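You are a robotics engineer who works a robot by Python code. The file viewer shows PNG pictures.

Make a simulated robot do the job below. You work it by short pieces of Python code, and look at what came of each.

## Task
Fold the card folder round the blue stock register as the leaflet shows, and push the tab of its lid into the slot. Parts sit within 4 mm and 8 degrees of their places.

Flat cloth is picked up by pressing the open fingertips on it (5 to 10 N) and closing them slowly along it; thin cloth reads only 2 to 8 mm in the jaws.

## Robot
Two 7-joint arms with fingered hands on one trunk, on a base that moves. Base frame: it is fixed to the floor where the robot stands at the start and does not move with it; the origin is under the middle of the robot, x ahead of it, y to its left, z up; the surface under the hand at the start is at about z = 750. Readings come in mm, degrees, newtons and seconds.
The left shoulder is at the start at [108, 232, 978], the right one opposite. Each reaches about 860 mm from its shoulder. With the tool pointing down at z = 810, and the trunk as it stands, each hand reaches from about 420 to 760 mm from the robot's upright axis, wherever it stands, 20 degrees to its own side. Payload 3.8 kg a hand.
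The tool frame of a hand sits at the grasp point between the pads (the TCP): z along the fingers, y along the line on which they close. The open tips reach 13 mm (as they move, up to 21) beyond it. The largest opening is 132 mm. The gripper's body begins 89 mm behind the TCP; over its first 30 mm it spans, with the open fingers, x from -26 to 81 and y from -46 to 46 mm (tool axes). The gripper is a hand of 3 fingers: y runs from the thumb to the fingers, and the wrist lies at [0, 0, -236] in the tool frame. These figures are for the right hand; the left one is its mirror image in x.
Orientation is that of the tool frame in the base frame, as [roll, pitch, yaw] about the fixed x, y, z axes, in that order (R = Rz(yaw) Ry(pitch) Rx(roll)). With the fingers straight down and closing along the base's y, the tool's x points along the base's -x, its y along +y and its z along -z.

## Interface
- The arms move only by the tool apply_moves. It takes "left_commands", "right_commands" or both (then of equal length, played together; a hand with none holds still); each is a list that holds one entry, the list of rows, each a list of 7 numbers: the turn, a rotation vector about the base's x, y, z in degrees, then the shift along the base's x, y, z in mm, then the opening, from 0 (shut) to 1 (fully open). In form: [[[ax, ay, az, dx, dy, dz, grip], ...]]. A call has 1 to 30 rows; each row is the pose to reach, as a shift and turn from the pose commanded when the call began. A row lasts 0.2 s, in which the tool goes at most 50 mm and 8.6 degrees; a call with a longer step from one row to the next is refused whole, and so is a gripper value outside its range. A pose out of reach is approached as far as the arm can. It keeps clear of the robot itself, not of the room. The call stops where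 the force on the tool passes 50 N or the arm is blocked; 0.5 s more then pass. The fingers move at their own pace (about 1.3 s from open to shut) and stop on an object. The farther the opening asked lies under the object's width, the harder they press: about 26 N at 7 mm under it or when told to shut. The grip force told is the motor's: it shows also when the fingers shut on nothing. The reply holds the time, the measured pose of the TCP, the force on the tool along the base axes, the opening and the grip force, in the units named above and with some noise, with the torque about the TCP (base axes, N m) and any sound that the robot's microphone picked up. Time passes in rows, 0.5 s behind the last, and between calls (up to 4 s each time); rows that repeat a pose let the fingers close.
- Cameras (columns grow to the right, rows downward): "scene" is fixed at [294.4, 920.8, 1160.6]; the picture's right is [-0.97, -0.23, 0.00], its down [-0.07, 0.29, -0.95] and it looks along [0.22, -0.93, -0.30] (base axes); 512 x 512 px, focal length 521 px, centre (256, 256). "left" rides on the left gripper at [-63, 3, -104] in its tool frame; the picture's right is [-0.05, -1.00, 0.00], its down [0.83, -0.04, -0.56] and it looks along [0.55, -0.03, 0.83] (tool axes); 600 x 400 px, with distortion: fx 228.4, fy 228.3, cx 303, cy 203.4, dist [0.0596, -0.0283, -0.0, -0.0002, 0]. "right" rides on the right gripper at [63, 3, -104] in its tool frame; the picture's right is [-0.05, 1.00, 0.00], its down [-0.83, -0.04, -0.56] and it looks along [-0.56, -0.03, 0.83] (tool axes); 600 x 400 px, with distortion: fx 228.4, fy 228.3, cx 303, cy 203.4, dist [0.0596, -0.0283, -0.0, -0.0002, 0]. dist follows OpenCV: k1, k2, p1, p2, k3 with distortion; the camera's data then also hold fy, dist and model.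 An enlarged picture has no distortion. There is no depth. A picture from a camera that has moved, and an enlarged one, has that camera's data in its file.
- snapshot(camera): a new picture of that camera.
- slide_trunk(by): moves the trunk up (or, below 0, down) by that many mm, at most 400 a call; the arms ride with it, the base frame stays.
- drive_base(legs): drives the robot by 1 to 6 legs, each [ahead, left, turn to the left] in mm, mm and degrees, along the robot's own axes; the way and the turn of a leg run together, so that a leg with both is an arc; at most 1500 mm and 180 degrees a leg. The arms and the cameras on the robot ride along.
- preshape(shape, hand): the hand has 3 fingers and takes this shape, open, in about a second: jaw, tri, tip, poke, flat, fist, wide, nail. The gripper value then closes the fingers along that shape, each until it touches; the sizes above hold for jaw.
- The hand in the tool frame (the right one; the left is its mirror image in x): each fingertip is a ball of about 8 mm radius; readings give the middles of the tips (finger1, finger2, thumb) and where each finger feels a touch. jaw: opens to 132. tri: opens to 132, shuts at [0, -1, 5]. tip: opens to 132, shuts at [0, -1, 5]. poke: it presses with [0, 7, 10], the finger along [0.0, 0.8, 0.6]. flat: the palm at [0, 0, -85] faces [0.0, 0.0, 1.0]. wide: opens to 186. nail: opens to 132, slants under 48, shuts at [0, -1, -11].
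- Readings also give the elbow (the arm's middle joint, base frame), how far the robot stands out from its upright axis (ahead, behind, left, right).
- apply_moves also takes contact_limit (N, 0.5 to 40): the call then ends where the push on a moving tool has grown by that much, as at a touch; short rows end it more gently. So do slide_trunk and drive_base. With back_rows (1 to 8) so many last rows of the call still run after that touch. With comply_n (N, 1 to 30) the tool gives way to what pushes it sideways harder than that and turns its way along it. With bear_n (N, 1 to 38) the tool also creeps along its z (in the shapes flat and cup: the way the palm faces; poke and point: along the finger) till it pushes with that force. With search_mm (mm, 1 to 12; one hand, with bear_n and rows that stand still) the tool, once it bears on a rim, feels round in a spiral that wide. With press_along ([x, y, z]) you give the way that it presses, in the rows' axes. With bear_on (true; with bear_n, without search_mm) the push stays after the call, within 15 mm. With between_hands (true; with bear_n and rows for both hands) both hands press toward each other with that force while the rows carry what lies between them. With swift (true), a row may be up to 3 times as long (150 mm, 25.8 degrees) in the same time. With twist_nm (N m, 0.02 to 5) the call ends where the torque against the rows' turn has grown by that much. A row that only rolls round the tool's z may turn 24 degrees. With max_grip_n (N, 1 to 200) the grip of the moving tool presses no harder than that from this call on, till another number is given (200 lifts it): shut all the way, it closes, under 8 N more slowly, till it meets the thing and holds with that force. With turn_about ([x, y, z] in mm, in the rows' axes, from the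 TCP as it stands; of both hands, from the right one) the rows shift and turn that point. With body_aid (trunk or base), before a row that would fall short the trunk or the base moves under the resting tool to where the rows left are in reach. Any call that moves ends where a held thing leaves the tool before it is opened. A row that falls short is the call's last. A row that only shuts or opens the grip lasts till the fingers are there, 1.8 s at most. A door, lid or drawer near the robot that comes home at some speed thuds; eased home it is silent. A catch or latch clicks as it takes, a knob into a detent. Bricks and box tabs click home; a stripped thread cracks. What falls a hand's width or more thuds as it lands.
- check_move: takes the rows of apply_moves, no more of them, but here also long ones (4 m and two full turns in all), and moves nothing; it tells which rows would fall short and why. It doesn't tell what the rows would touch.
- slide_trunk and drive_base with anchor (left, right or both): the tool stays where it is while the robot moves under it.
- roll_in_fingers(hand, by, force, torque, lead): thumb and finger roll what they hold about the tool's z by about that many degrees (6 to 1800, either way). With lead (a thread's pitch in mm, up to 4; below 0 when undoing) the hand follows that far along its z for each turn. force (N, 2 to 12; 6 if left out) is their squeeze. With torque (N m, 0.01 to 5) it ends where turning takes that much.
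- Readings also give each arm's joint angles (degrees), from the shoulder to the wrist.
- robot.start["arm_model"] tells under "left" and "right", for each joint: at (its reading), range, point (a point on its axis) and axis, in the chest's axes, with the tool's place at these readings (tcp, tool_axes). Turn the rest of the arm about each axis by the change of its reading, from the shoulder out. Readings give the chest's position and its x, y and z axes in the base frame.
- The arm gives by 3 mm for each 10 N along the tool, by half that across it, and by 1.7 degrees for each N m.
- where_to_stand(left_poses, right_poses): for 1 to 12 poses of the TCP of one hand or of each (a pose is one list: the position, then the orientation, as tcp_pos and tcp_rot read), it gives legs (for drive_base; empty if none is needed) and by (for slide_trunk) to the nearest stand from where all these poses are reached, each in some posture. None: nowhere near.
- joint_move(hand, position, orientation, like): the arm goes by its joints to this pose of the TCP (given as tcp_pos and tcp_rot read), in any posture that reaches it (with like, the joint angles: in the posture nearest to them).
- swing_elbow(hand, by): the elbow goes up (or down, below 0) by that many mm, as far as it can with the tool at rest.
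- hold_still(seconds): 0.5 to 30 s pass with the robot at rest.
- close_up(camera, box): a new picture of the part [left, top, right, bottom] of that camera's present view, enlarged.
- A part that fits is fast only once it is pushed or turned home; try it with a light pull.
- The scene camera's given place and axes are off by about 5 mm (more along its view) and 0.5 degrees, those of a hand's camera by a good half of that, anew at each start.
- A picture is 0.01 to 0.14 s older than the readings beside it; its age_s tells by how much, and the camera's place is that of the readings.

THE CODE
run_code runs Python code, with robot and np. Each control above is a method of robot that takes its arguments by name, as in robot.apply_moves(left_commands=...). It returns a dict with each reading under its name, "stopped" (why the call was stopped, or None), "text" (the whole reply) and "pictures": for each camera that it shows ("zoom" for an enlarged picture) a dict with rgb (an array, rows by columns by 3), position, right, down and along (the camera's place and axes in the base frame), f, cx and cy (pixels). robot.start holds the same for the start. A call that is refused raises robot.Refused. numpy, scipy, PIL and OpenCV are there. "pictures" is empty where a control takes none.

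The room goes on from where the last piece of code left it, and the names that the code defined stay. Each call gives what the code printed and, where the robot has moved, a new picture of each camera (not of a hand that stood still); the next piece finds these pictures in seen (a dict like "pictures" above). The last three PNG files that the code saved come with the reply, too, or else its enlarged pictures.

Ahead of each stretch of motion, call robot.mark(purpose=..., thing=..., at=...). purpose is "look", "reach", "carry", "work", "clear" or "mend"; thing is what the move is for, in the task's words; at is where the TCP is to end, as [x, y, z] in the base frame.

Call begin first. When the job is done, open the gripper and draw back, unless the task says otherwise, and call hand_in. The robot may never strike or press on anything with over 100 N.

Request:
begin()

```text
The code runs in /workdir/runs/start0.
clock: 0.0
left_tcp_pos: [369.1, -37.7, 976.1]
left_tcp_rot: [-180.0, 0.0, -180.0]
left_contact_force: [-0.9, 0.6, 0.2]
left_ft_torque: [-0.01, 0.03, 0.02]
left_opening: 131.7
left_grip_force: 0.1
left_shape: jaw
left_fingertips: [[-11.7, 74.3, 5.4], [11.8, 73.9, 4.8], [-0.1, -74.4, 4.3]]
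left_joint angles: [138.6, 34.1, -50.8, 100.2, -67.1, 114.2, 15.5]
left_elbow: [415.3, 226.0, 1082.3]
right_tcp_pos: [275.8, -426.4, 999.0]
right_tcp_rot: [179.9, 0.2, -180.0]
right_contact_force: [0.1, 1.2, 0.2]
right_ft_torque: [-0.01, -0.01, 0.02]
right_opening: 131.9
right_grip_force: 0.0
right_shape: jaw
right_fingertips: [[11.6, 74.1, 5.1], [-12.3, 74.6, 4.9], [0.3, -74.4, 3.9]]
right_joint angles: [-66.5, 87.6, 137.5, 116.1, -53.2, 115.2, 121.0]
right_elbow: [36.5, -538.1, 1092.8]
trunk travel left (down, up): [-264.0, 217.0]
robot x, y, heading: [-2.6, -1.4, 0.1]
stands out: [483.0, 296.0, 305.0, 616.0]
chest position: [60.8, -1.0, 967.8]
chest axes: [[0.8236, 0.0, -0.5671], [0.0, 1.0, 0.0], [0.5671, 0.0, 0.8236]]
at 0 s; pictures: scene, right, left
```

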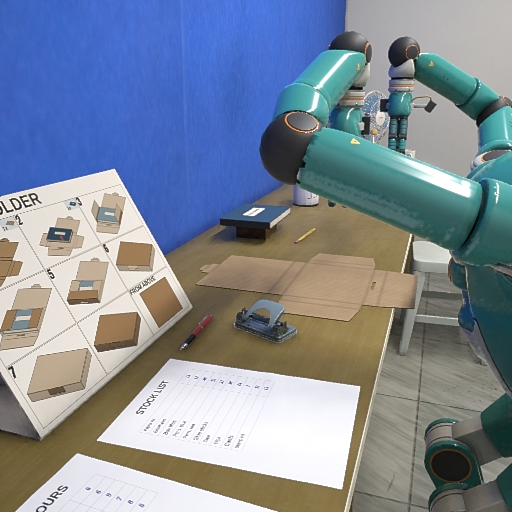

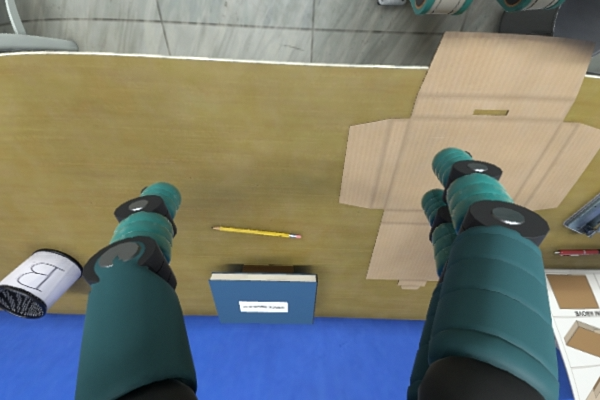

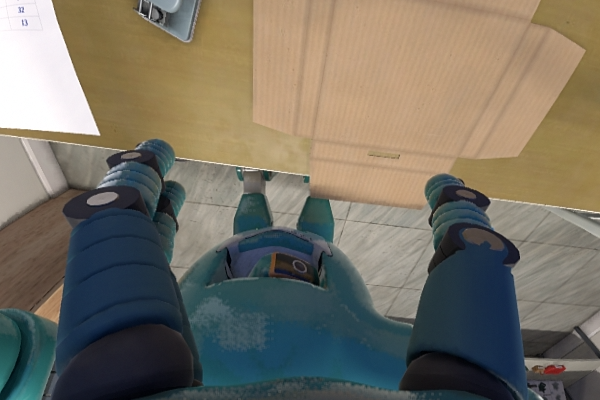

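```python
import numpy as np, cv2
from PIL import Image
print(robot.start.keys())
print(robot.start['arm_model'])
for k,v in robot.start['pictures'].items():
    print(k,{a:b for a,b in v.items() if a!='rgb'})
def save(p,name):
    Image.fromarray(np.asarray(p['rgb']).astype(np.uint8)).save(name)
r=robot.close_up(camera='scene',box=[0,160,200,360]); save(r['pictures']['zoom'],'a.png'); print(r['text'], r['pictures']['zoom']['rgb'].shape)
r=robot.close_up(camera='scene',box=[0,280,170,450]); save(r['pictures']['zoom'],'b.png')
r=robot.close_up(camera='scene',box=[185,160,425,400]); save(r['pictures']['zoom'],'c.png')
```

```text
dict_keys(['stopped', 'text', 'clock', 'left_tcp_pos', 'left_tcp_rot', 'left_contact_force', 'left_ft_torque', 'left_opening', 'left_grip_force', 'left_shape', 'left_fingertips', 'left_joint angles', 'left_elbow', 'right_tcp_pos', 'right_tcp_rot', 'right_contact_force', 'right_ft_torque', 'right_opening', 'right_grip_force', 'right_shape', 'right_fingertips', 'right_joint angles', 'right_elbow', 'trunk travel left (down, up)', 'robot x, y, heading', 'stands out', 'chest position', 'chest axes', 'pictures', 'arm_model'])
{'left': {'at': [138.6, 34.1, -50.8, 100.25, -67.08, 114.15, 15.47], 'range': [[-66.0, 170.0], [-23.0, 147.0], [-147.0, 147.0], [2.0, 144.0], [-164.0, 164.0], [-115.0, 115.0], [-172.0, 172.0]], 'point': [[20.0, 173.9, 0.0], [33.5, 232.4, 34.1], [94.7, 238.7, 108.7], [227.9, 227.5, 293.0], [203.4, 141.0, 336.2], [115.9, -37.0, 376.5], [147.1, -36.9, 331.1]], 'axis': [[0.0, -0.9553, -0.2955], [-0.7501, -0.1954, 0.6318], [-0.6327, -0.0658, -0.7716], [0.7029, -0.467, -0.5366], [0.4324, 0.8794, -0.199], [0.7939, -0.2667, 0.5464], [-0.5669, -0.0001, 0.8238]], 'slides': [False, False, False, False, False, False, False], 'tcp': [249.9, -36.9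, 181.8], 'tool_axes': [[-0.8238, 0.0, -0.5669], [0.0, 1.0, 0.0001], [0.5669, 0.0001, -0.8238]]}, 'right': {'at': [-66.46, 87.64, 137.53, 116.05, -53.24, 115.16, 120.97], 'range': [[-66.0, 170.0], [-23.0, 147.0], [-147.0, 147.0], [2.0, 144.0], [-164.0, 164.0], [-115.0, 115.0], [-172.0, 172.0]], 'point': [[20.0, -173.9, 0.0], [1.3, -239.3, 11.7], [-28.4, -330.2, 26.3], [-89.0, -540.5, 88.6], [-55.9, -520.4, 180.5], [23.9, -426.1, 340.8], [55.3, -426.0, 295.6]], 'axis': [[0.0, -0.9553, 0.2955], [-0.3993, 0.2709, 0.8759], [-0.3067, -0.9398, 0.1508], [-0.9069, 0.3367, 0.2533], [0.3942, 0.4659, 0.7922], [-0.4236, 0.8571, -0.2932], [0.5706, 0.0011, -0.8212]], 'slides': [False, False, False, False, False, False, False], 'tcp': [158.7, -425.8, 146.7], 'tool_axes': [[-0.8212, -0.0006, -0.5706], [-0.0011, 1.0, 0.0005], [0.5706, 0.0011, -0.8212]]}}
scene {'position': array([ 294.4,  920.8, 1160.6]), 'right': array([-0.973 , -0.2306,  0.    ]), 'down': array([-0.0694,  0.2928, -0.9537]), 'along': array([ 0.2199, -0.928 , -0.3009]), 'f': 521.0, 'cx': 256.0, 'cy': 256.0, 'age_s': 0.111}
right {'position': array([ 211.6, -423.4, 1102. ]), 'right': array([0.0518, 0.9987, 0.001 ]), 'down': array([ 0.8275, -0.0435,  0.5599]), 'along': array([ 0.5592, -0.0282, -0.8286]), 'f': 228.4, 'cx': 303.0, 'cy': 203.4, 'fy': 228.3, 'dist': array([ 0.0596, -0.0283, -0.    , -0.0002,  0.    ]), 'model': 'radial', 'age_s': 0.116}
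left {'position': array([ 433.6,  -33.9, 1082.5]), 'right': array([ 5.310e-02, -9.986e-01, -2.000e-04]), 'down': array([-0.8307, -0.0442,  0.555 ]), 'along': array([-0.5542, -0.0294, -0.8318]), 'f': 228.4, 'cx': 303.0, 'cy': 203.4, 'fy': 228.3, 'dist': array([ 0.0596, -0.0283, -0.    , -0.0002,  0.    ]), 'model': 'radial', 'age_s': 0.091}
2.56 times; it has an f, cx and cy of its own (512, 512, 3)
at 0 s; pictures: a.png, b.png, c.png
```

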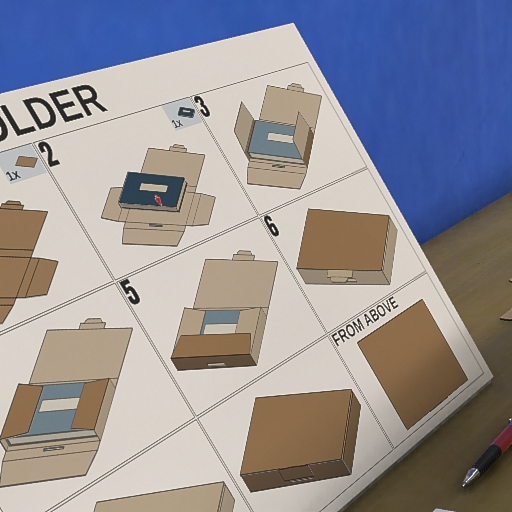

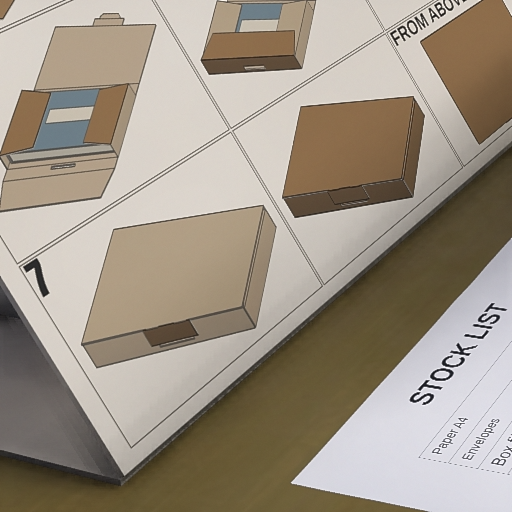

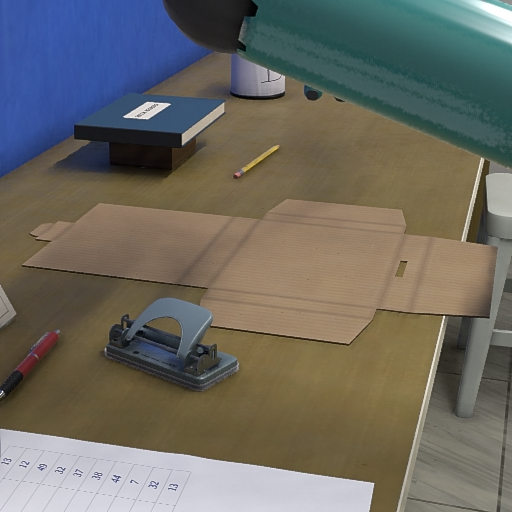

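```python
def zoom(cam,box,name=None):
    r=robot.close_up(camera=cam,box=box); p=r['pictures']['zoom']
    if name: save(p,name)
    return p
ims=[zoom('scene',b)['rgb'] for b in ([0,205,86,291],[70,185,156,271],[0,270,86,356],[50,240,136,326],[95,225,181,311],[80,290,166,376],[15,330,101,416],[0,160,86,246])]
Image.fromarray(np.vstack([np.hstack(ims[:2]),np.hstack(ims[2:4])]).astype(np.uint8)).save('a.png')
Image.fromarray(np.vstack([np.hstack(ims[4:6]),np.hstack(ims[6:8])]).astype(np.uint8)).save('b.png')
```

```text
at 0 s; pictures: a.png, b.png
```

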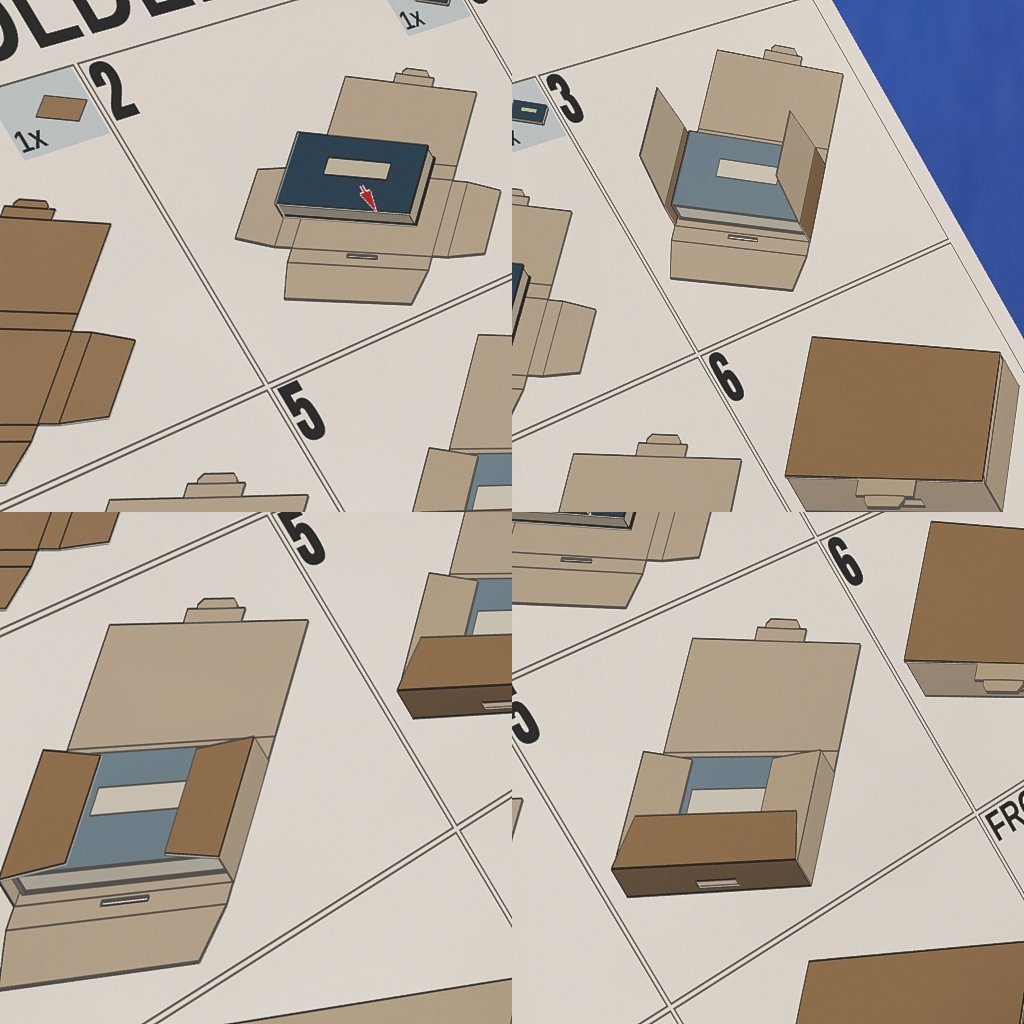

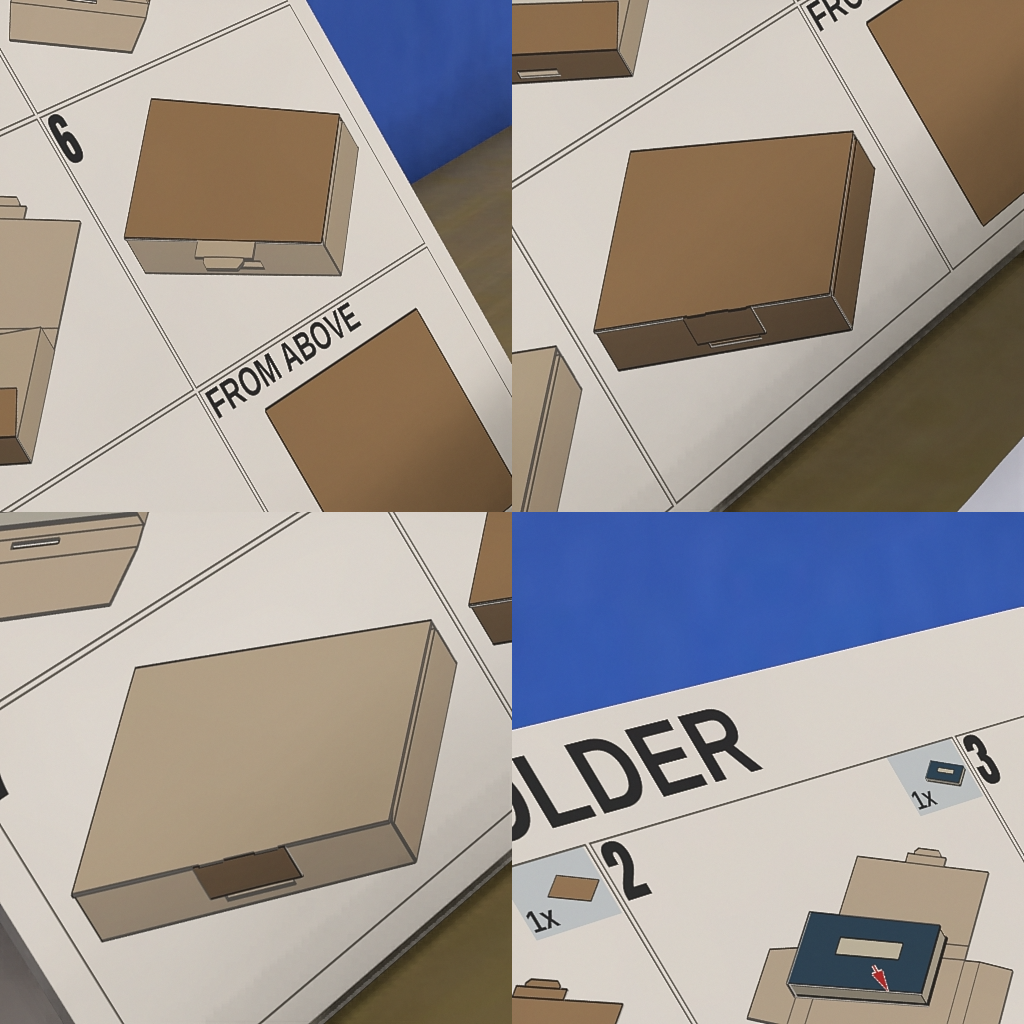

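```python
Z={}
Z['r1']=zoom('right',[330,20,600,300],'a.png')
Z['r2']=zoom('right',[190,210,340,340],'b.png')
Z['l1']=zoom('left',[240,0,600,240],'c.png')
for k in Z: print(k,Z[k]['rgb'].shape,{a:b for a,b in Z[k].items() if a!='rgb'})
```

```text
r1 (396, 600, 3) {'position': array([ 211.6, -423.4, 1102. ]), 'right': array([0.0518, 0.9987, 0.001 ]), 'down': array([ 0.8275, -0.0435,  0.5599]), 'along': array([ 0.5592, -0.0282, -0.8286]), 'f': 318.4, 'cx': 113.6, 'cy': 262.3, 'age_s': 0.116}
r2 (396, 600, 3) {'position': array([ 211.6, -423.4, 1102. ]), 'right': array([0.0518, 0.9987, 0.001 ]), 'down': array([ 0.8275, -0.0435,  0.5599]), 'along': array([ 0.5592, -0.0282, -0.8286]), 'f': 707.5, 'cx': 415.6, 'cy': -20.2, 'age_s': 0.116}
l1 (396, 600, 3) {'position': array([ 433.6,  -33.9, 1082.5]), 'right': array([ 5.310e-02, -9.986e-01, -2.000e-04]), 'down': array([-0.8307, -0.0442,  0.555 ]), 'along': array([-0.5542, -0.0294, -0.8318]), 'f': 359.8, 'cx': 102.1, 'cy': 338.4, 'age_s': 0.091}
at 0 s; pictures: a.png, b.png, c.png
```

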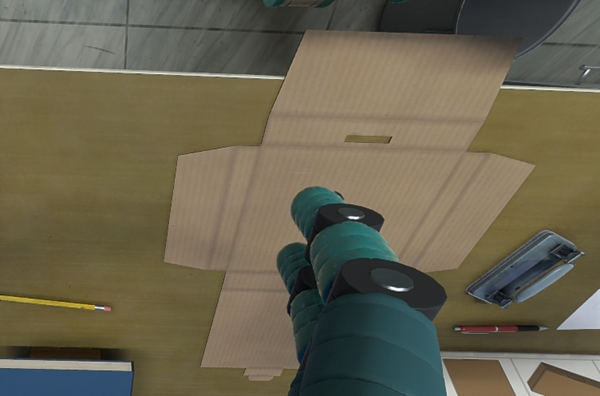

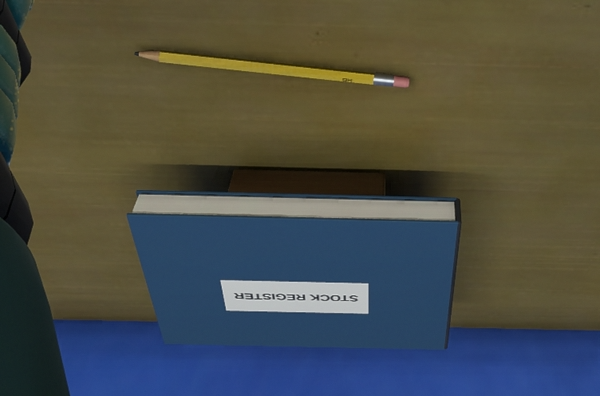

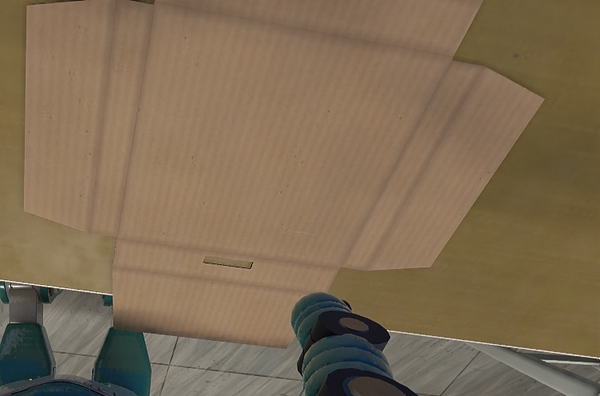

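```python
def proj(p,P):
    P=np.asarray(P,float); d=P-np.asarray(p['position'])
    z=d@np.asarray(p['along']); x=d@np.asarray(p['right'])/z; y=d@np.asarray(p['down'])/z
    if 'dist' in p and p['dist'] is not None:
        k1,k2,p1,p2,k3=p['dist']; r2=x*x+y*y; s=1+k1*r2+k2*r2*r2+k3*r2**3
        x,y=x*s+2*p1*x*y+p2*(r2+2*x*x), y*s+p1*(r2+2*y*y)+2*p2*x*y
        bad=r2>3.2
        x=np.where(bad,99,x)
    x=np.where(z<=0,99,x)
    return np.stack([p['cx']+p['f']*x,p['cy']+p.get('fy',p['f'])*y],-1)
def ray(p,uv):
    x=(uv[0]-p['cx'])/p['f']; y=(uv[1]-p['cy'])/p.get('fy',p['f'])
    if 'dist' in p and p['dist'] is not None:
        k1,k2,p1,p2,k3=p['dist']; x0,y0=x,y
        for i in range(30):
            r2=x*x+y*y; s=1+k1*r2+k2*r2*r2+k3*r2**3
            x=(x0-2*p1*x*y-p2*(r2+2*x*x))/s; y=(y0-p1*(r2+2*y*y)-2*p2*x*y)/s
    d=np.asarray(p['along'])+x*np.asarray(p['right'])+y*np.asarray(p['down'])
    return np.asarray(p['position'],float),d/np.linalg.norm(d)
def onz(p,uv,z):
    o,d=ray(p,uv); return o+d*(z-o[2])/d[2]
def tri(*obs):
    A=np.zeros((3,3));b=np.zeros(3);R=[]
    for p,uv in obs:
        o,d=ray(p,uv); M=np.eye(3)-np.outer(d,d); A+=M;b+=M@o;R.append((M,o))
    X=np.linalg.solve(A,b); return X,[round(float(np.linalg.norm(M@(X-o))),1) for M,o in R]
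def ortho(ps,x0,x1,y0,y1,z,s=2,grid=50,name=None):
    # image: up=+x, left=+y
    if isinstance(ps,dict): ps=[ps]
    xs=x1-np.arange(int((x1-x0)*s))/s; ys=y1-np.arange(int((y1-y0)*s))/s
    X,Y=np.meshgrid(xs,ys,indexing='ij'); P=np.stack([X,Y,np.full_like(X,z)],-1)
    out=np.zeros(X.shape+(3,),np.uint8)
    for p in ps:
        uv=(proj(p,P)-0.5).astype(np.float32); im=np.asarray(p['rgb']).astype(np.uint8)
        w=cv2.remap(im,uv[...,0],uv[...,1],cv2.INTER_CUBIC)
        m=(uv[...,0]>=0)&(uv[...,1]>=0)&(uv[...,0]<im.shape[1]-1)&(uv[...,1]<im.shape[0]-1)
        out[m]=w[m]
    if grid:
        for x in range(int(np.ceil(x0/grid))*grid,int(x1)+1,grid):
            for y in range(int(np.ceil(y0/grid))*grid,int(y1)+1,grid):
                c=(int(round((y1-y)*s)),int(round((x1-x)*s))); cv2.drawMarker(out,c,(0,255,255),cv2.MARKER_CROSS,7,1)
            cv2.putText(out,str(x),(2,int((x1-x)*s)+4),0,0.4,(255,255,0),1)
        for y in range(int(np.ceil(y0/grid))*grid,int(y1)+1,grid):
            cv2.putText(out,str(y),(int((y1-y)*s)-12,12),0,0.4,(255,255,0),1)
    if name: Image.fromarray(out).save(name)
    return out
S0=robot.start['pictures']
def tiles(cam,box,n=2,m=None):
    m=m or n
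    l,t,r_,b=box; out=[]
    for i in range(n):
        for j in range(m):
            w=(r_-l)/n;h=(b-t)/m
            out.append(zoom(cam,[int(max(0,l+i*w-3)),int(max(0,t+j*h-3)),int(min(600 if cam!='scene' else 512,l+(i+1)*w+3)),int(min(400 if cam!='scene' else 512,t+(j+1)*h+3))]))
    return out
T0={'scene':tiles('scene',[190,190,425,335],3,2),'right':tiles('right',[330,20,600,300],2,3),'left':tiles('left',[240,0,600,220],3,2)}
for c,n in zip(['scene','right','left'],'abc'):
    ortho([S0[c]]+T0[c],150,750,-320,180,750,1.8,name=n+'.png')
```

```text
at 0 s; pictures: a.png, b.png, c.png
```

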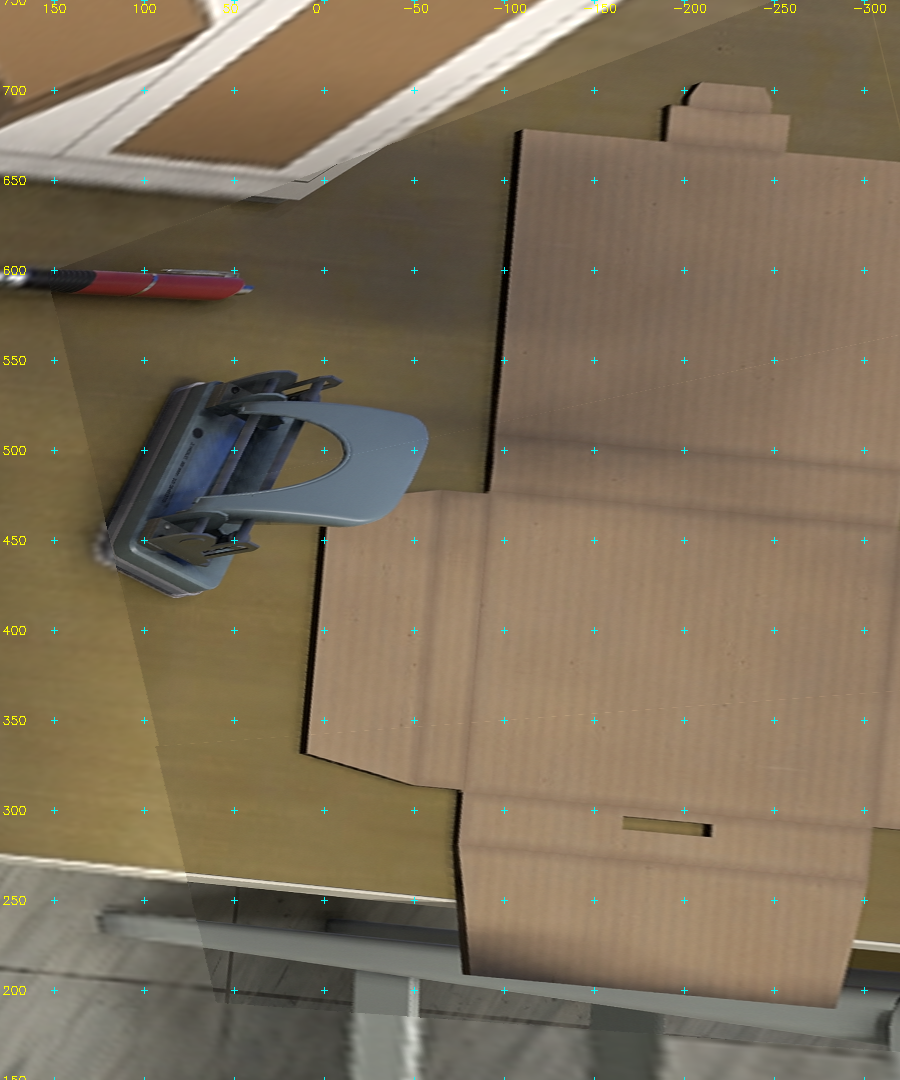

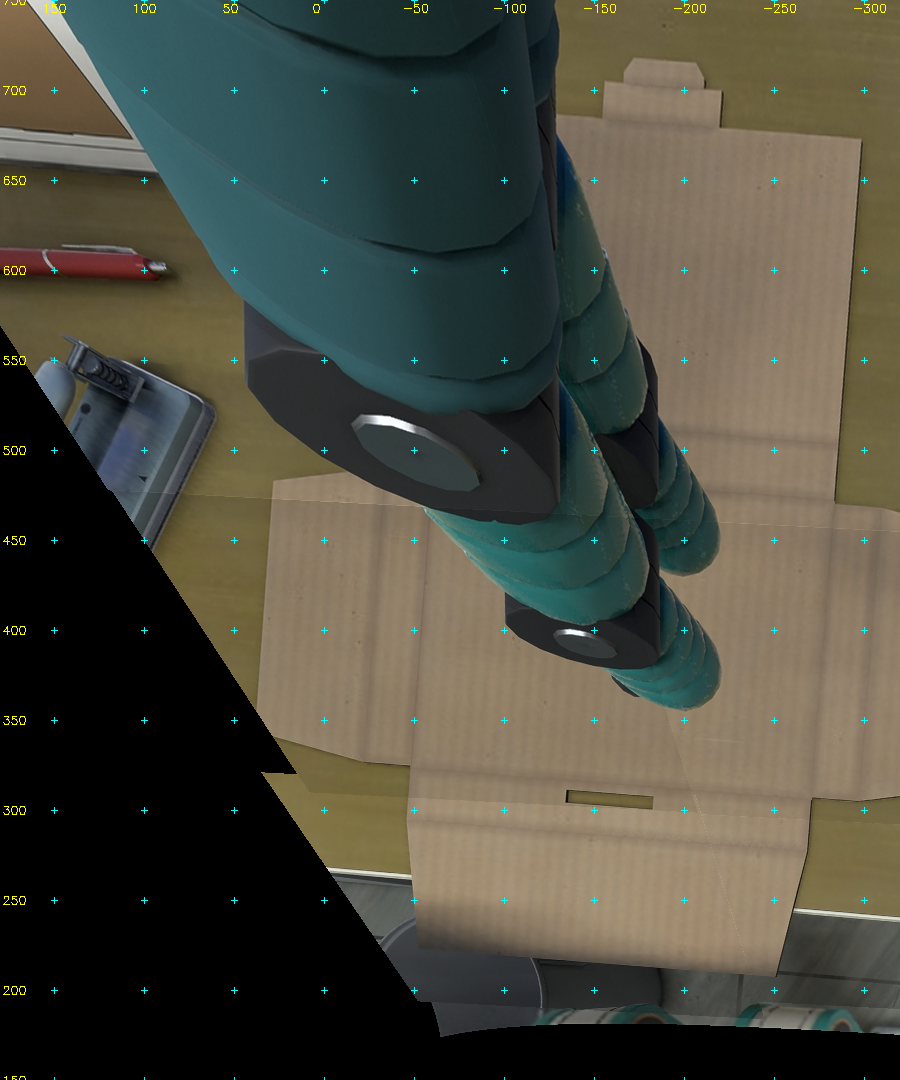

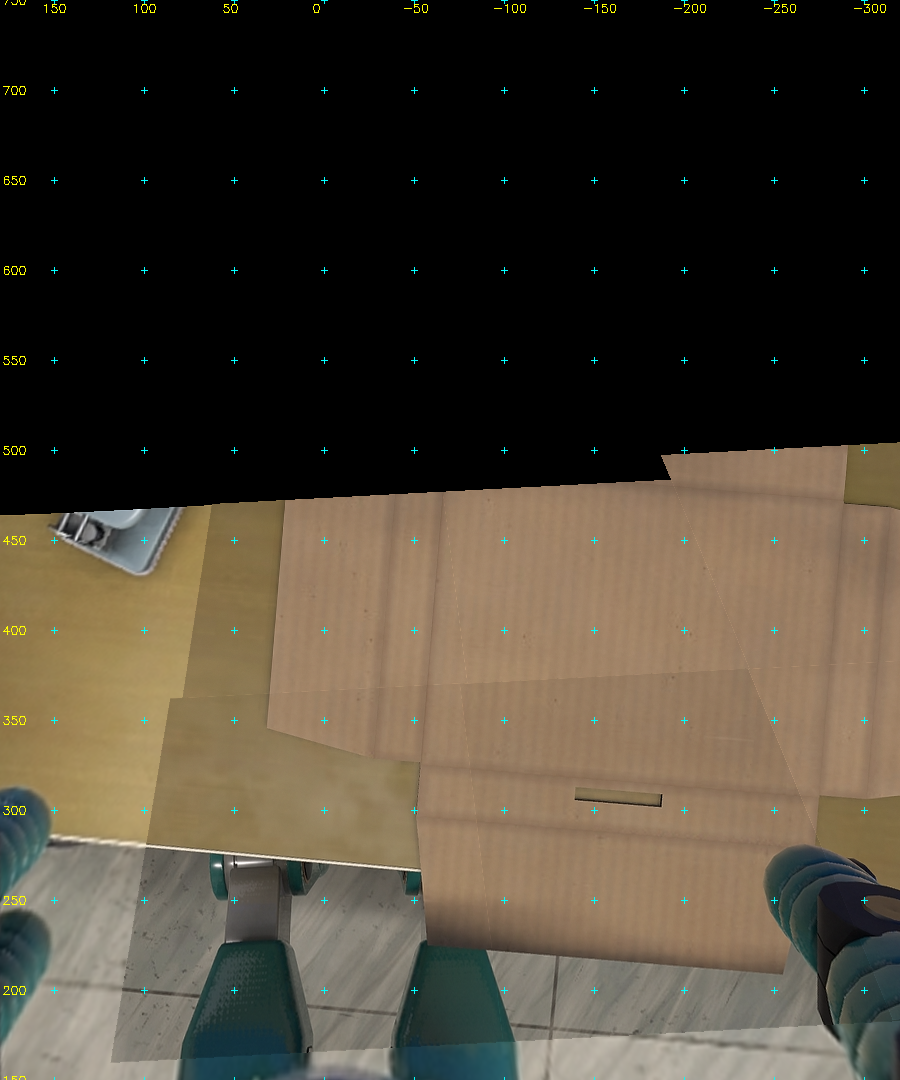

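```python
Z['s2']=zoom('scene',[212,180,298,266]); Z['r2']=zoom('right',[200,255,330,335])
def show(p,name,k=2,step=50):
    im=cv2.resize(np.asarray(p['rgb']).astype(np.uint8),None,fx=k,fy=k,interpolation=cv2.INTER_CUBIC)
    h,w=p['rgb'].shape[:2]
    for u in range(0,w,step):
        for v in range(0,h,step):
            cv2.drawMarker(im,(int(u*k),int(v*k)),(0,255,255),cv2.MARKER_CROSS,5,1)
    Image.fromarray(im).save(name)
show(Z['s2'],'a.png'); show(Z['r2'],'b.png')
Z['s3']=zoom('scene',[320,30,470,180]); show(Z['s3'],'c.png')
```

```text
at 0 s; pictures: a.png, b.png, c.png
```

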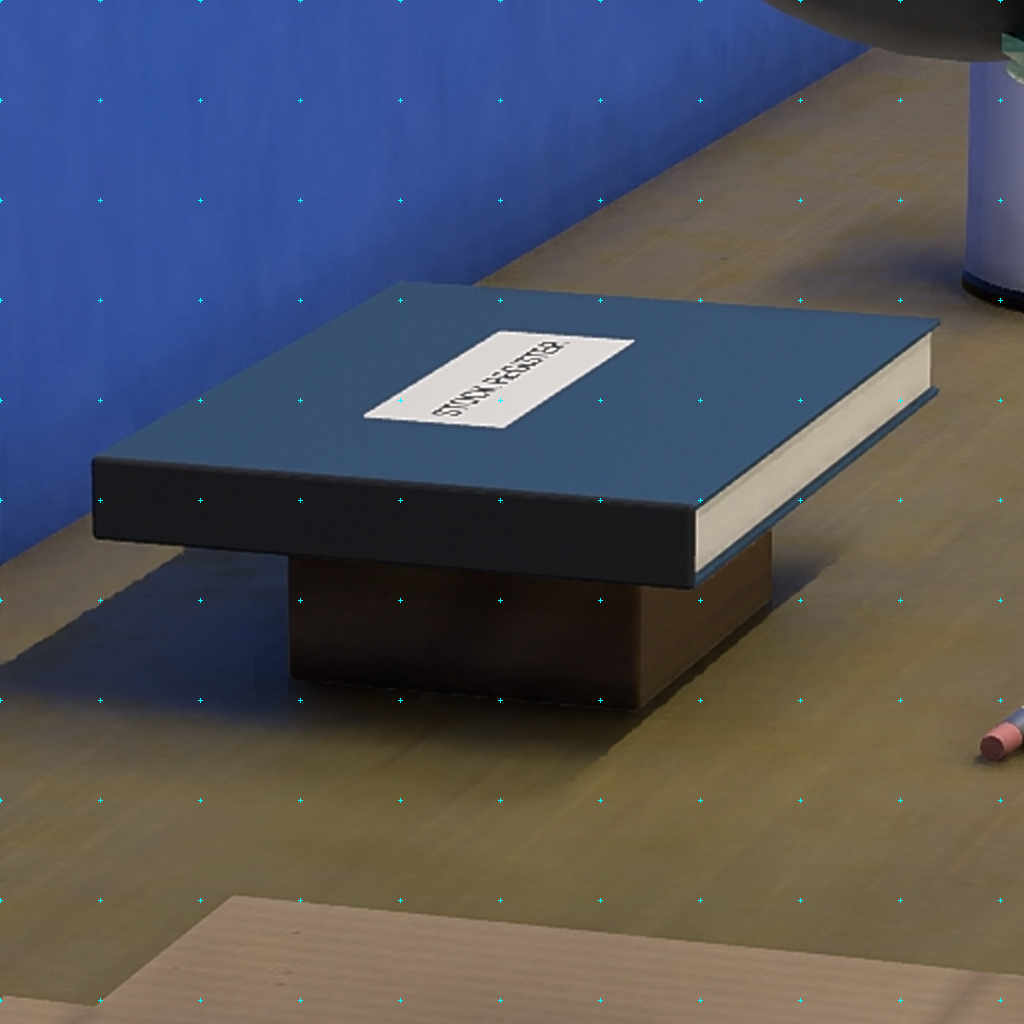

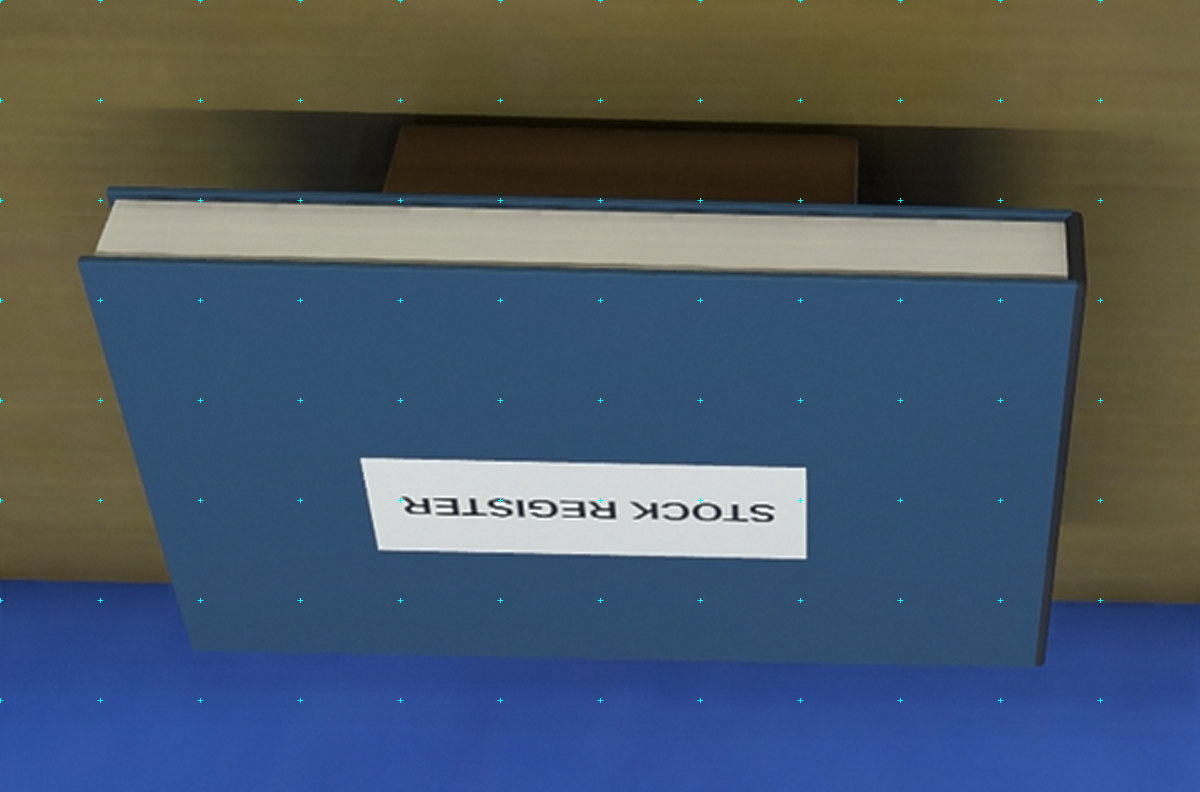

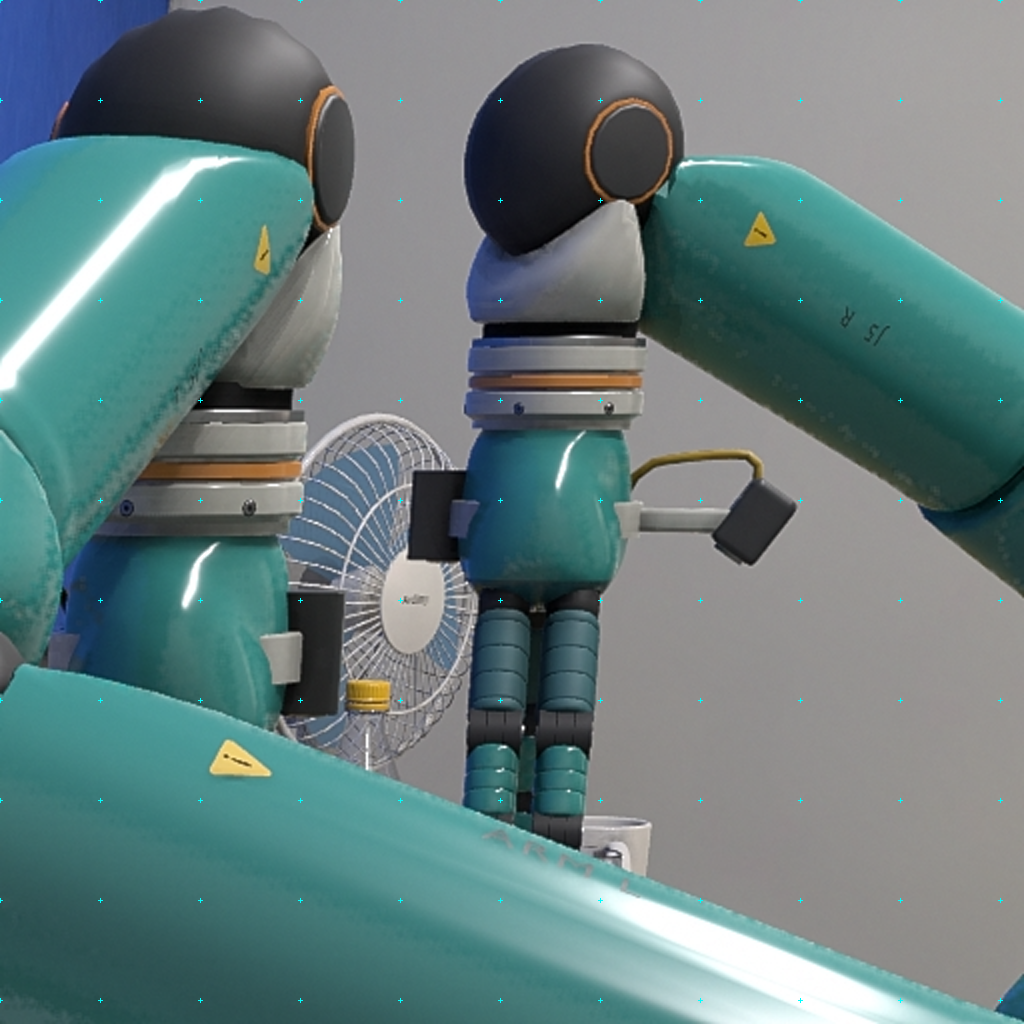

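```python
h=lambda u,v:(u/2,v/2)
pairs={'top near-left':((696,506),(1086,283)),'top near-right':((941,319),(79,260)),'top far-left':((92,459),(1044,665)),'top far-right':((402,281),(191,650)),
'bot near-left':((694,588),(1081,212)),'bot near-right':((938,393),(108,187)),'blk nl':((640,709),(857,134)),'blk nr':((771,606),(400,126)),
'lab nl':((505,428),(806,468)),'lab nr':((634,341),(361,458)),'lab fl':((364,416),(806,558)),'lab fr':((499,331),(379,549))}
for k,(a,b) in pairs.items():
    X,e=tri((Z['s2'],h(*a)),(Z['r2'],h(*b))); print(k,X.round(1),e)
print(onz(Z['s2'],h(290,677),750),onz(Z['s2'],h(640,709),750),onz(Z['r2'],h(857,134),750))
ortho([S0['right']],150,800,-900,-250,750,1.5,name='a.png')
ortho([S0['right']]+T0['right'],180,740,-400,60,753,2,name='b.png')
ortho([S0['scene']]+T0['scene'],180,740,-420,60,753,2,name='c.png')
```

```text
top near-left [ 572.3 -414.1  827.2] [2.5, 2.5]
top near-right [ 550.2 -611.8  830.2] [2.8, 2.8]
top far-left [ 717.8 -426.5  826.6] [1.7, 1.7]
top far-right [ 694.7 -626.4  829.5] [1.9, 1.9]
bot near-left [ 573.  -414.1  808.4] [3.1, 3.1]
bot near-right [ 551.  -612.5  811.1] [3.3, 3.3]
blk nl [ 596.5 -464.2  764.9] [3.4, 3.4]
blk nr [ 586.3 -569.1  764.9] [4.6, 4.6]
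lab nl [ 631.2 -475.8  828. ] [2.4, 2.4]
lab nr [ 620.7 -570.7  829.3] [2.3, 2.3]
lab fl [ 666.3 -479.   828.1] [2.0, 2.0]
lab fr [ 656.1 -574.1  829.1] [1.9, 1.9]
[ 694.64993445 -515.65771399  750.        ] [ 603.59661824 -506.99863722  750.        ] [ 618.86684545 -466.64231136  750.        ]
at 0 s; pictures: a.png, b.png, c.png
```

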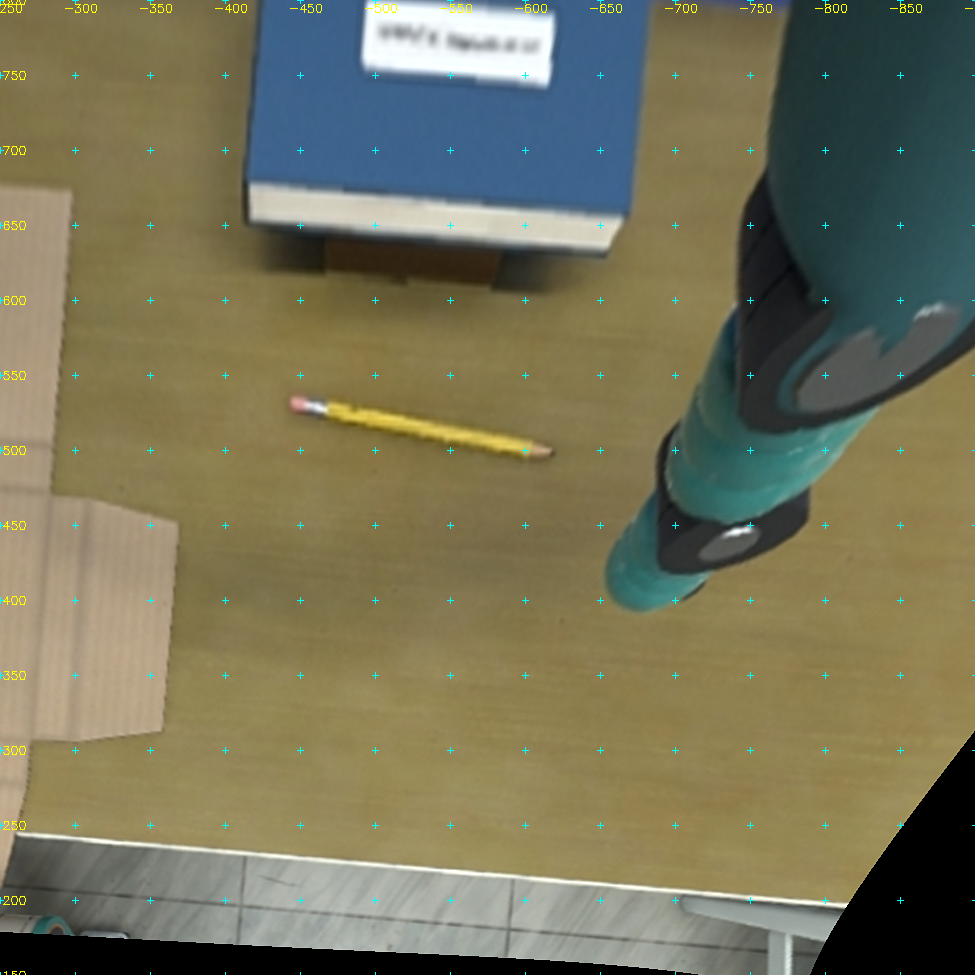

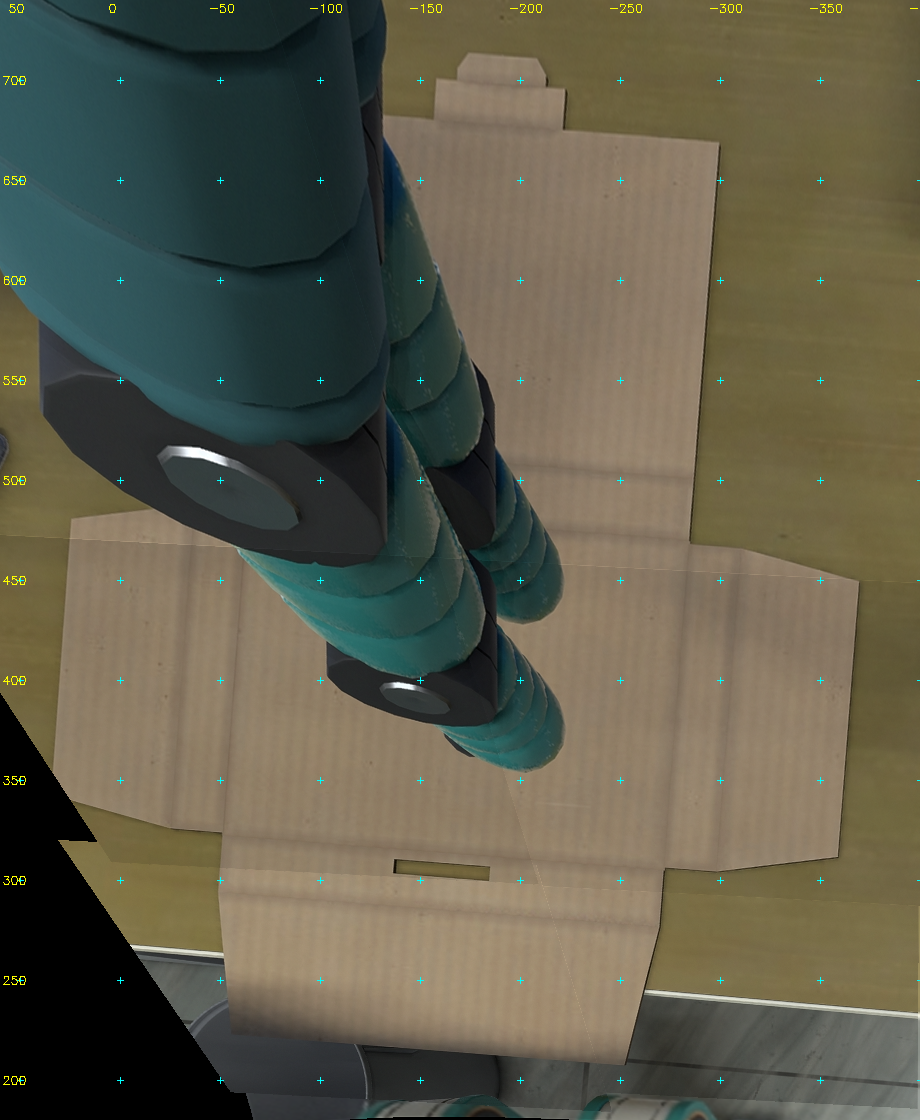

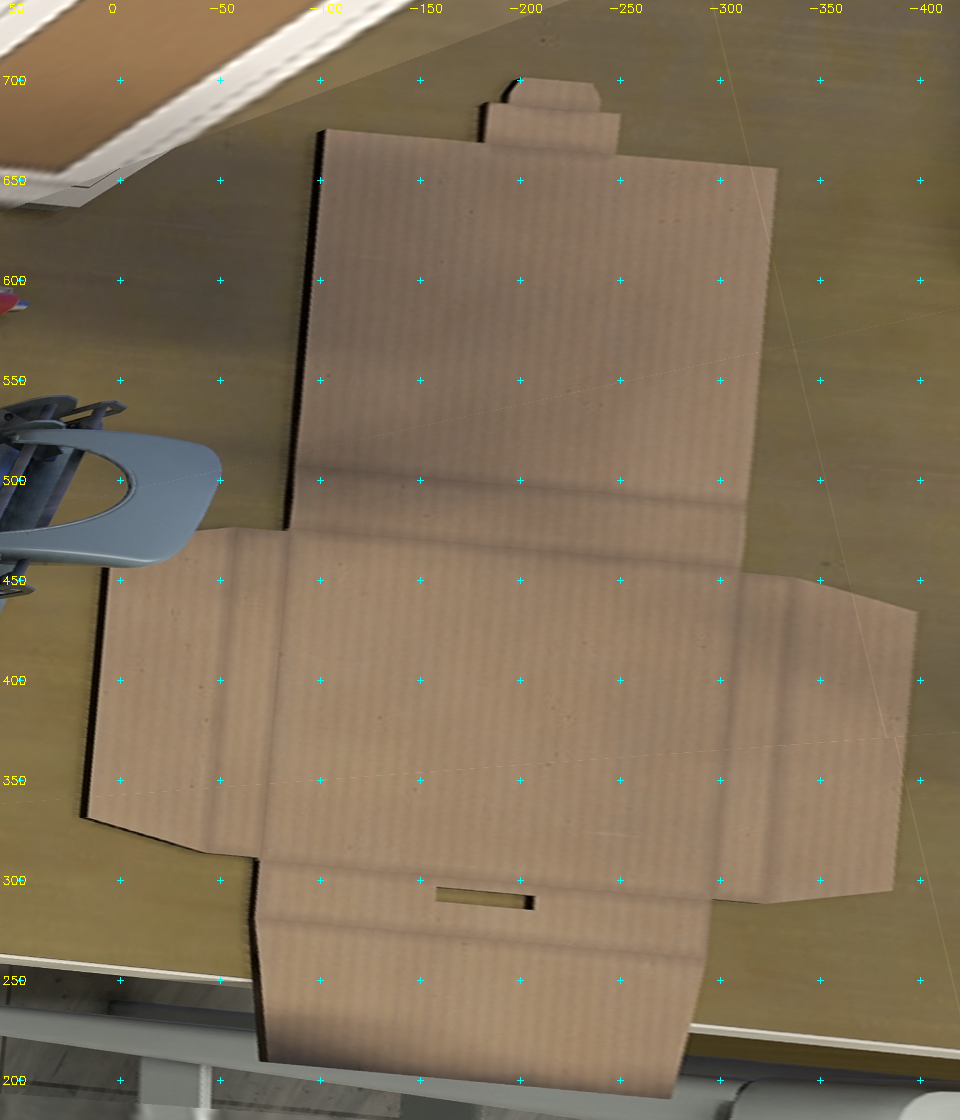

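```python
from scipy.optimize import least_squares
from scipy.spatial.transform import Rotation as Rot
def o2p(p,u,v,x1,y1,s,z): return proj(p,[x1-v/s,y1-u/s,z])
obs=[]
Rr={'lidFR':(719,143),'lipR':(565,89),'lipL':(437,78),'lipRr':(564,129),'inBR':(690,542),'flRF':(859,581),'flRN':(838,857),'inFR':(664,869),'frR':(625,1064),'frL':(232,1033),'inFL':(222,832),'flLF':(72,519),'s1':(395,859),'s2':(490,867),'s3':(489,880),'s4':(394,873)}
Sc={'lidFR':(777,169),'lidFL':(326,129),'lipR':(620,114),'lipL':(489,102),'lipRr':(616,155),'inBR':(742,573),'flRF':(917,612),'flRN':(892,890),'inFR':(711,899),'frR':(671,1098),'frL':(268,1061),'inFL':(259,858),'s1':(437,887),'s2':(535,896),'s3':(534,910),'s4':(436,901),'flLN':(88,818),'inBL':(292,531)}
Lc={'flLN':(267,728),'inFL':(420,763),'frL':(427,946),'frR':(783,974),'s1':(576,787),'s2':(662,794),'s3':(661,807),'s4':(575,799),'inFR':(819,796),'inBR':(844,503)}
for k,(u,v) in Rr.items(): obs.append(('right',S0['right'],k,o2p(S0['right'],u,v,740,60,2,753)))
for k,(u,v) in Sc.items(): obs.append(('scene',S0['scene'],k,o2p(S0['scene'],u,v,740,60,2,753)))
for k,(u,v) in Lc.items(): obs.append(('left',S0['left'],k,o2p(S0['left'],u,v,750,180,1.8,750)))
for k,(a,b) in pairs.items():
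    obs.append(('scene',Z['s2'],k,np.array(h(*a)))); obs.append(('right',Z['r2'],k,np.array(h(*b))))
def corr(p,c):
    # c: rotvec (deg) and shift (mm) in the camera's own axes
    A=np.stack([p['right'],p['down'],p['along']],1); U,_,Vt=np.linalg.svd(A); A=U@Vt
    B=A@Rot.from_rotvec(np.radians(c[:3])).as_matrix()
    q=dict(p); q['position']=np.asarray(p['position'])+A@c[3:6]; q['right'],q['down'],q['along']=B.T; return q
names=sorted({o[2] for o in obs}); flat=set(Rr)|set(Sc)
cams=['scene','right','left']
def res(x):
    C={c:x[6*i:6*i+6] for i,c in enumerate(cams)}; zc=x[18]; P=x[19:].reshape(-1,3); r=[]
    for c,p,k,uv in obs:
        q=corr(p,C[c]); sg=(0.25*p['f']/521 if c=='scene' else 0.3*p['f']/228)
        r+=list((proj(q,P[names.index(k)])-uv)/sg)
    for k in flat: r.append((P[names.index(k)][2]-zc)/0.3)
    for k in ['blk nl','blk nr']: r.append((P[names.index(k)][2]-(zc-1.7))/0.7)
    t=[P[names.index(k)][2] for k in names if k.startswith('top') or k.startswith('lab')]; r+=list((np.array(t)-np.mean(t))/0.5)
    r.append((zc-752)/3)
    r+=list(C['scene']/[.4,.4,.4,4,4,7])+list(C['right']/[.3,.3,.3,2,2,3])+list(C['left']/[.3,.3,.3,2,2,3])
    return np.array(r)
P0=[]
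for k in names:
    o=[(p,uv) for c,p,kk,uv in obs if kk==k]
    P0.append(onz(o[0][0],o[0][1],752) if k in flat else tri(*o)[0])
sol=least_squares(res,np.r_[np.zeros(18),752,np.ravel(P0)])
print(sol.cost,len(sol.fun)-len(sol.x)); CC={c:sol.x[6*i:6*i+6] for i,c in enumerate(cams)}; print({c:v.round(2) for c,v in CC.items()},sol.x[18])
PT=dict(zip(names,sol.x[19:].reshape(-1,3)))
for k in names: print(k,PT[k].round(1))
```

```text
10.41419809059536 72
{'scene': array([-0.26, -0.58, -0.03, -3.96,  0.82,  0.26]), 'right': array([ 0.19, -0.11,  0.1 , -0.48,  0.7 ,  1.71]), 'left': array([-0.01,  0.11,  0.06, -0.36,  1.65,  2.17])} 752.7384893516353
blk nl [ 614.5 -468.   751.5]
blk nr [ 605.8 -577.6  750.6]
bot near-left [ 590.  -415.7  796.8]
bot near-right [ 571.4 -624.5  796.1]
flLF [480.5  20.2 752.7]
flLN [343.8  30.4 752.7]
flRF [ 448.7 -371.1  752.8]
flRN [ 311.8 -360.2  752.7]
frL [224.6 -57.7 752.8]
frR [ 208.7 -253.6  752.7]
inBL [486.2 -68.  752.7]
inBR [ 467.7 -287.1  752.8]
inFL [324.7 -53.5 752.7]
inFR [ 306.2 -273.4  752.7]
lab fl [ 686.4 -483.4  816. ]
lab fr [ 677.8 -583.1  815.8]
lab nl [ 650.6 -480.   815.9]
lab nr [ 641.8 -579.8  815.9]
lidFL [684.9 -83.3 752.7]
lidFR [ 666.1 -302.3  752.8]
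lipL [ 698.5 -162.4  752.7]
lipR [ 692.9 -225.9  752.8]
lipRr [ 673.  -225.2  752.7]
s1 [ 311.3 -139.5  752.7]
s2 [ 307.3 -186.8  752.8]
s3 [ 300.5 -186.3  752.8]
s4 [ 304.4 -138.9  752.7]
top far-left [ 737.2 -428.7  815.7]
top far-right [ 718.2 -638.   815.8]
top near-left [ 589.5 -415.6  815.8]
top near-right [ 570.6 -623.9  815.7]
at 0 s; pictures: none, as the robot has not moved
```

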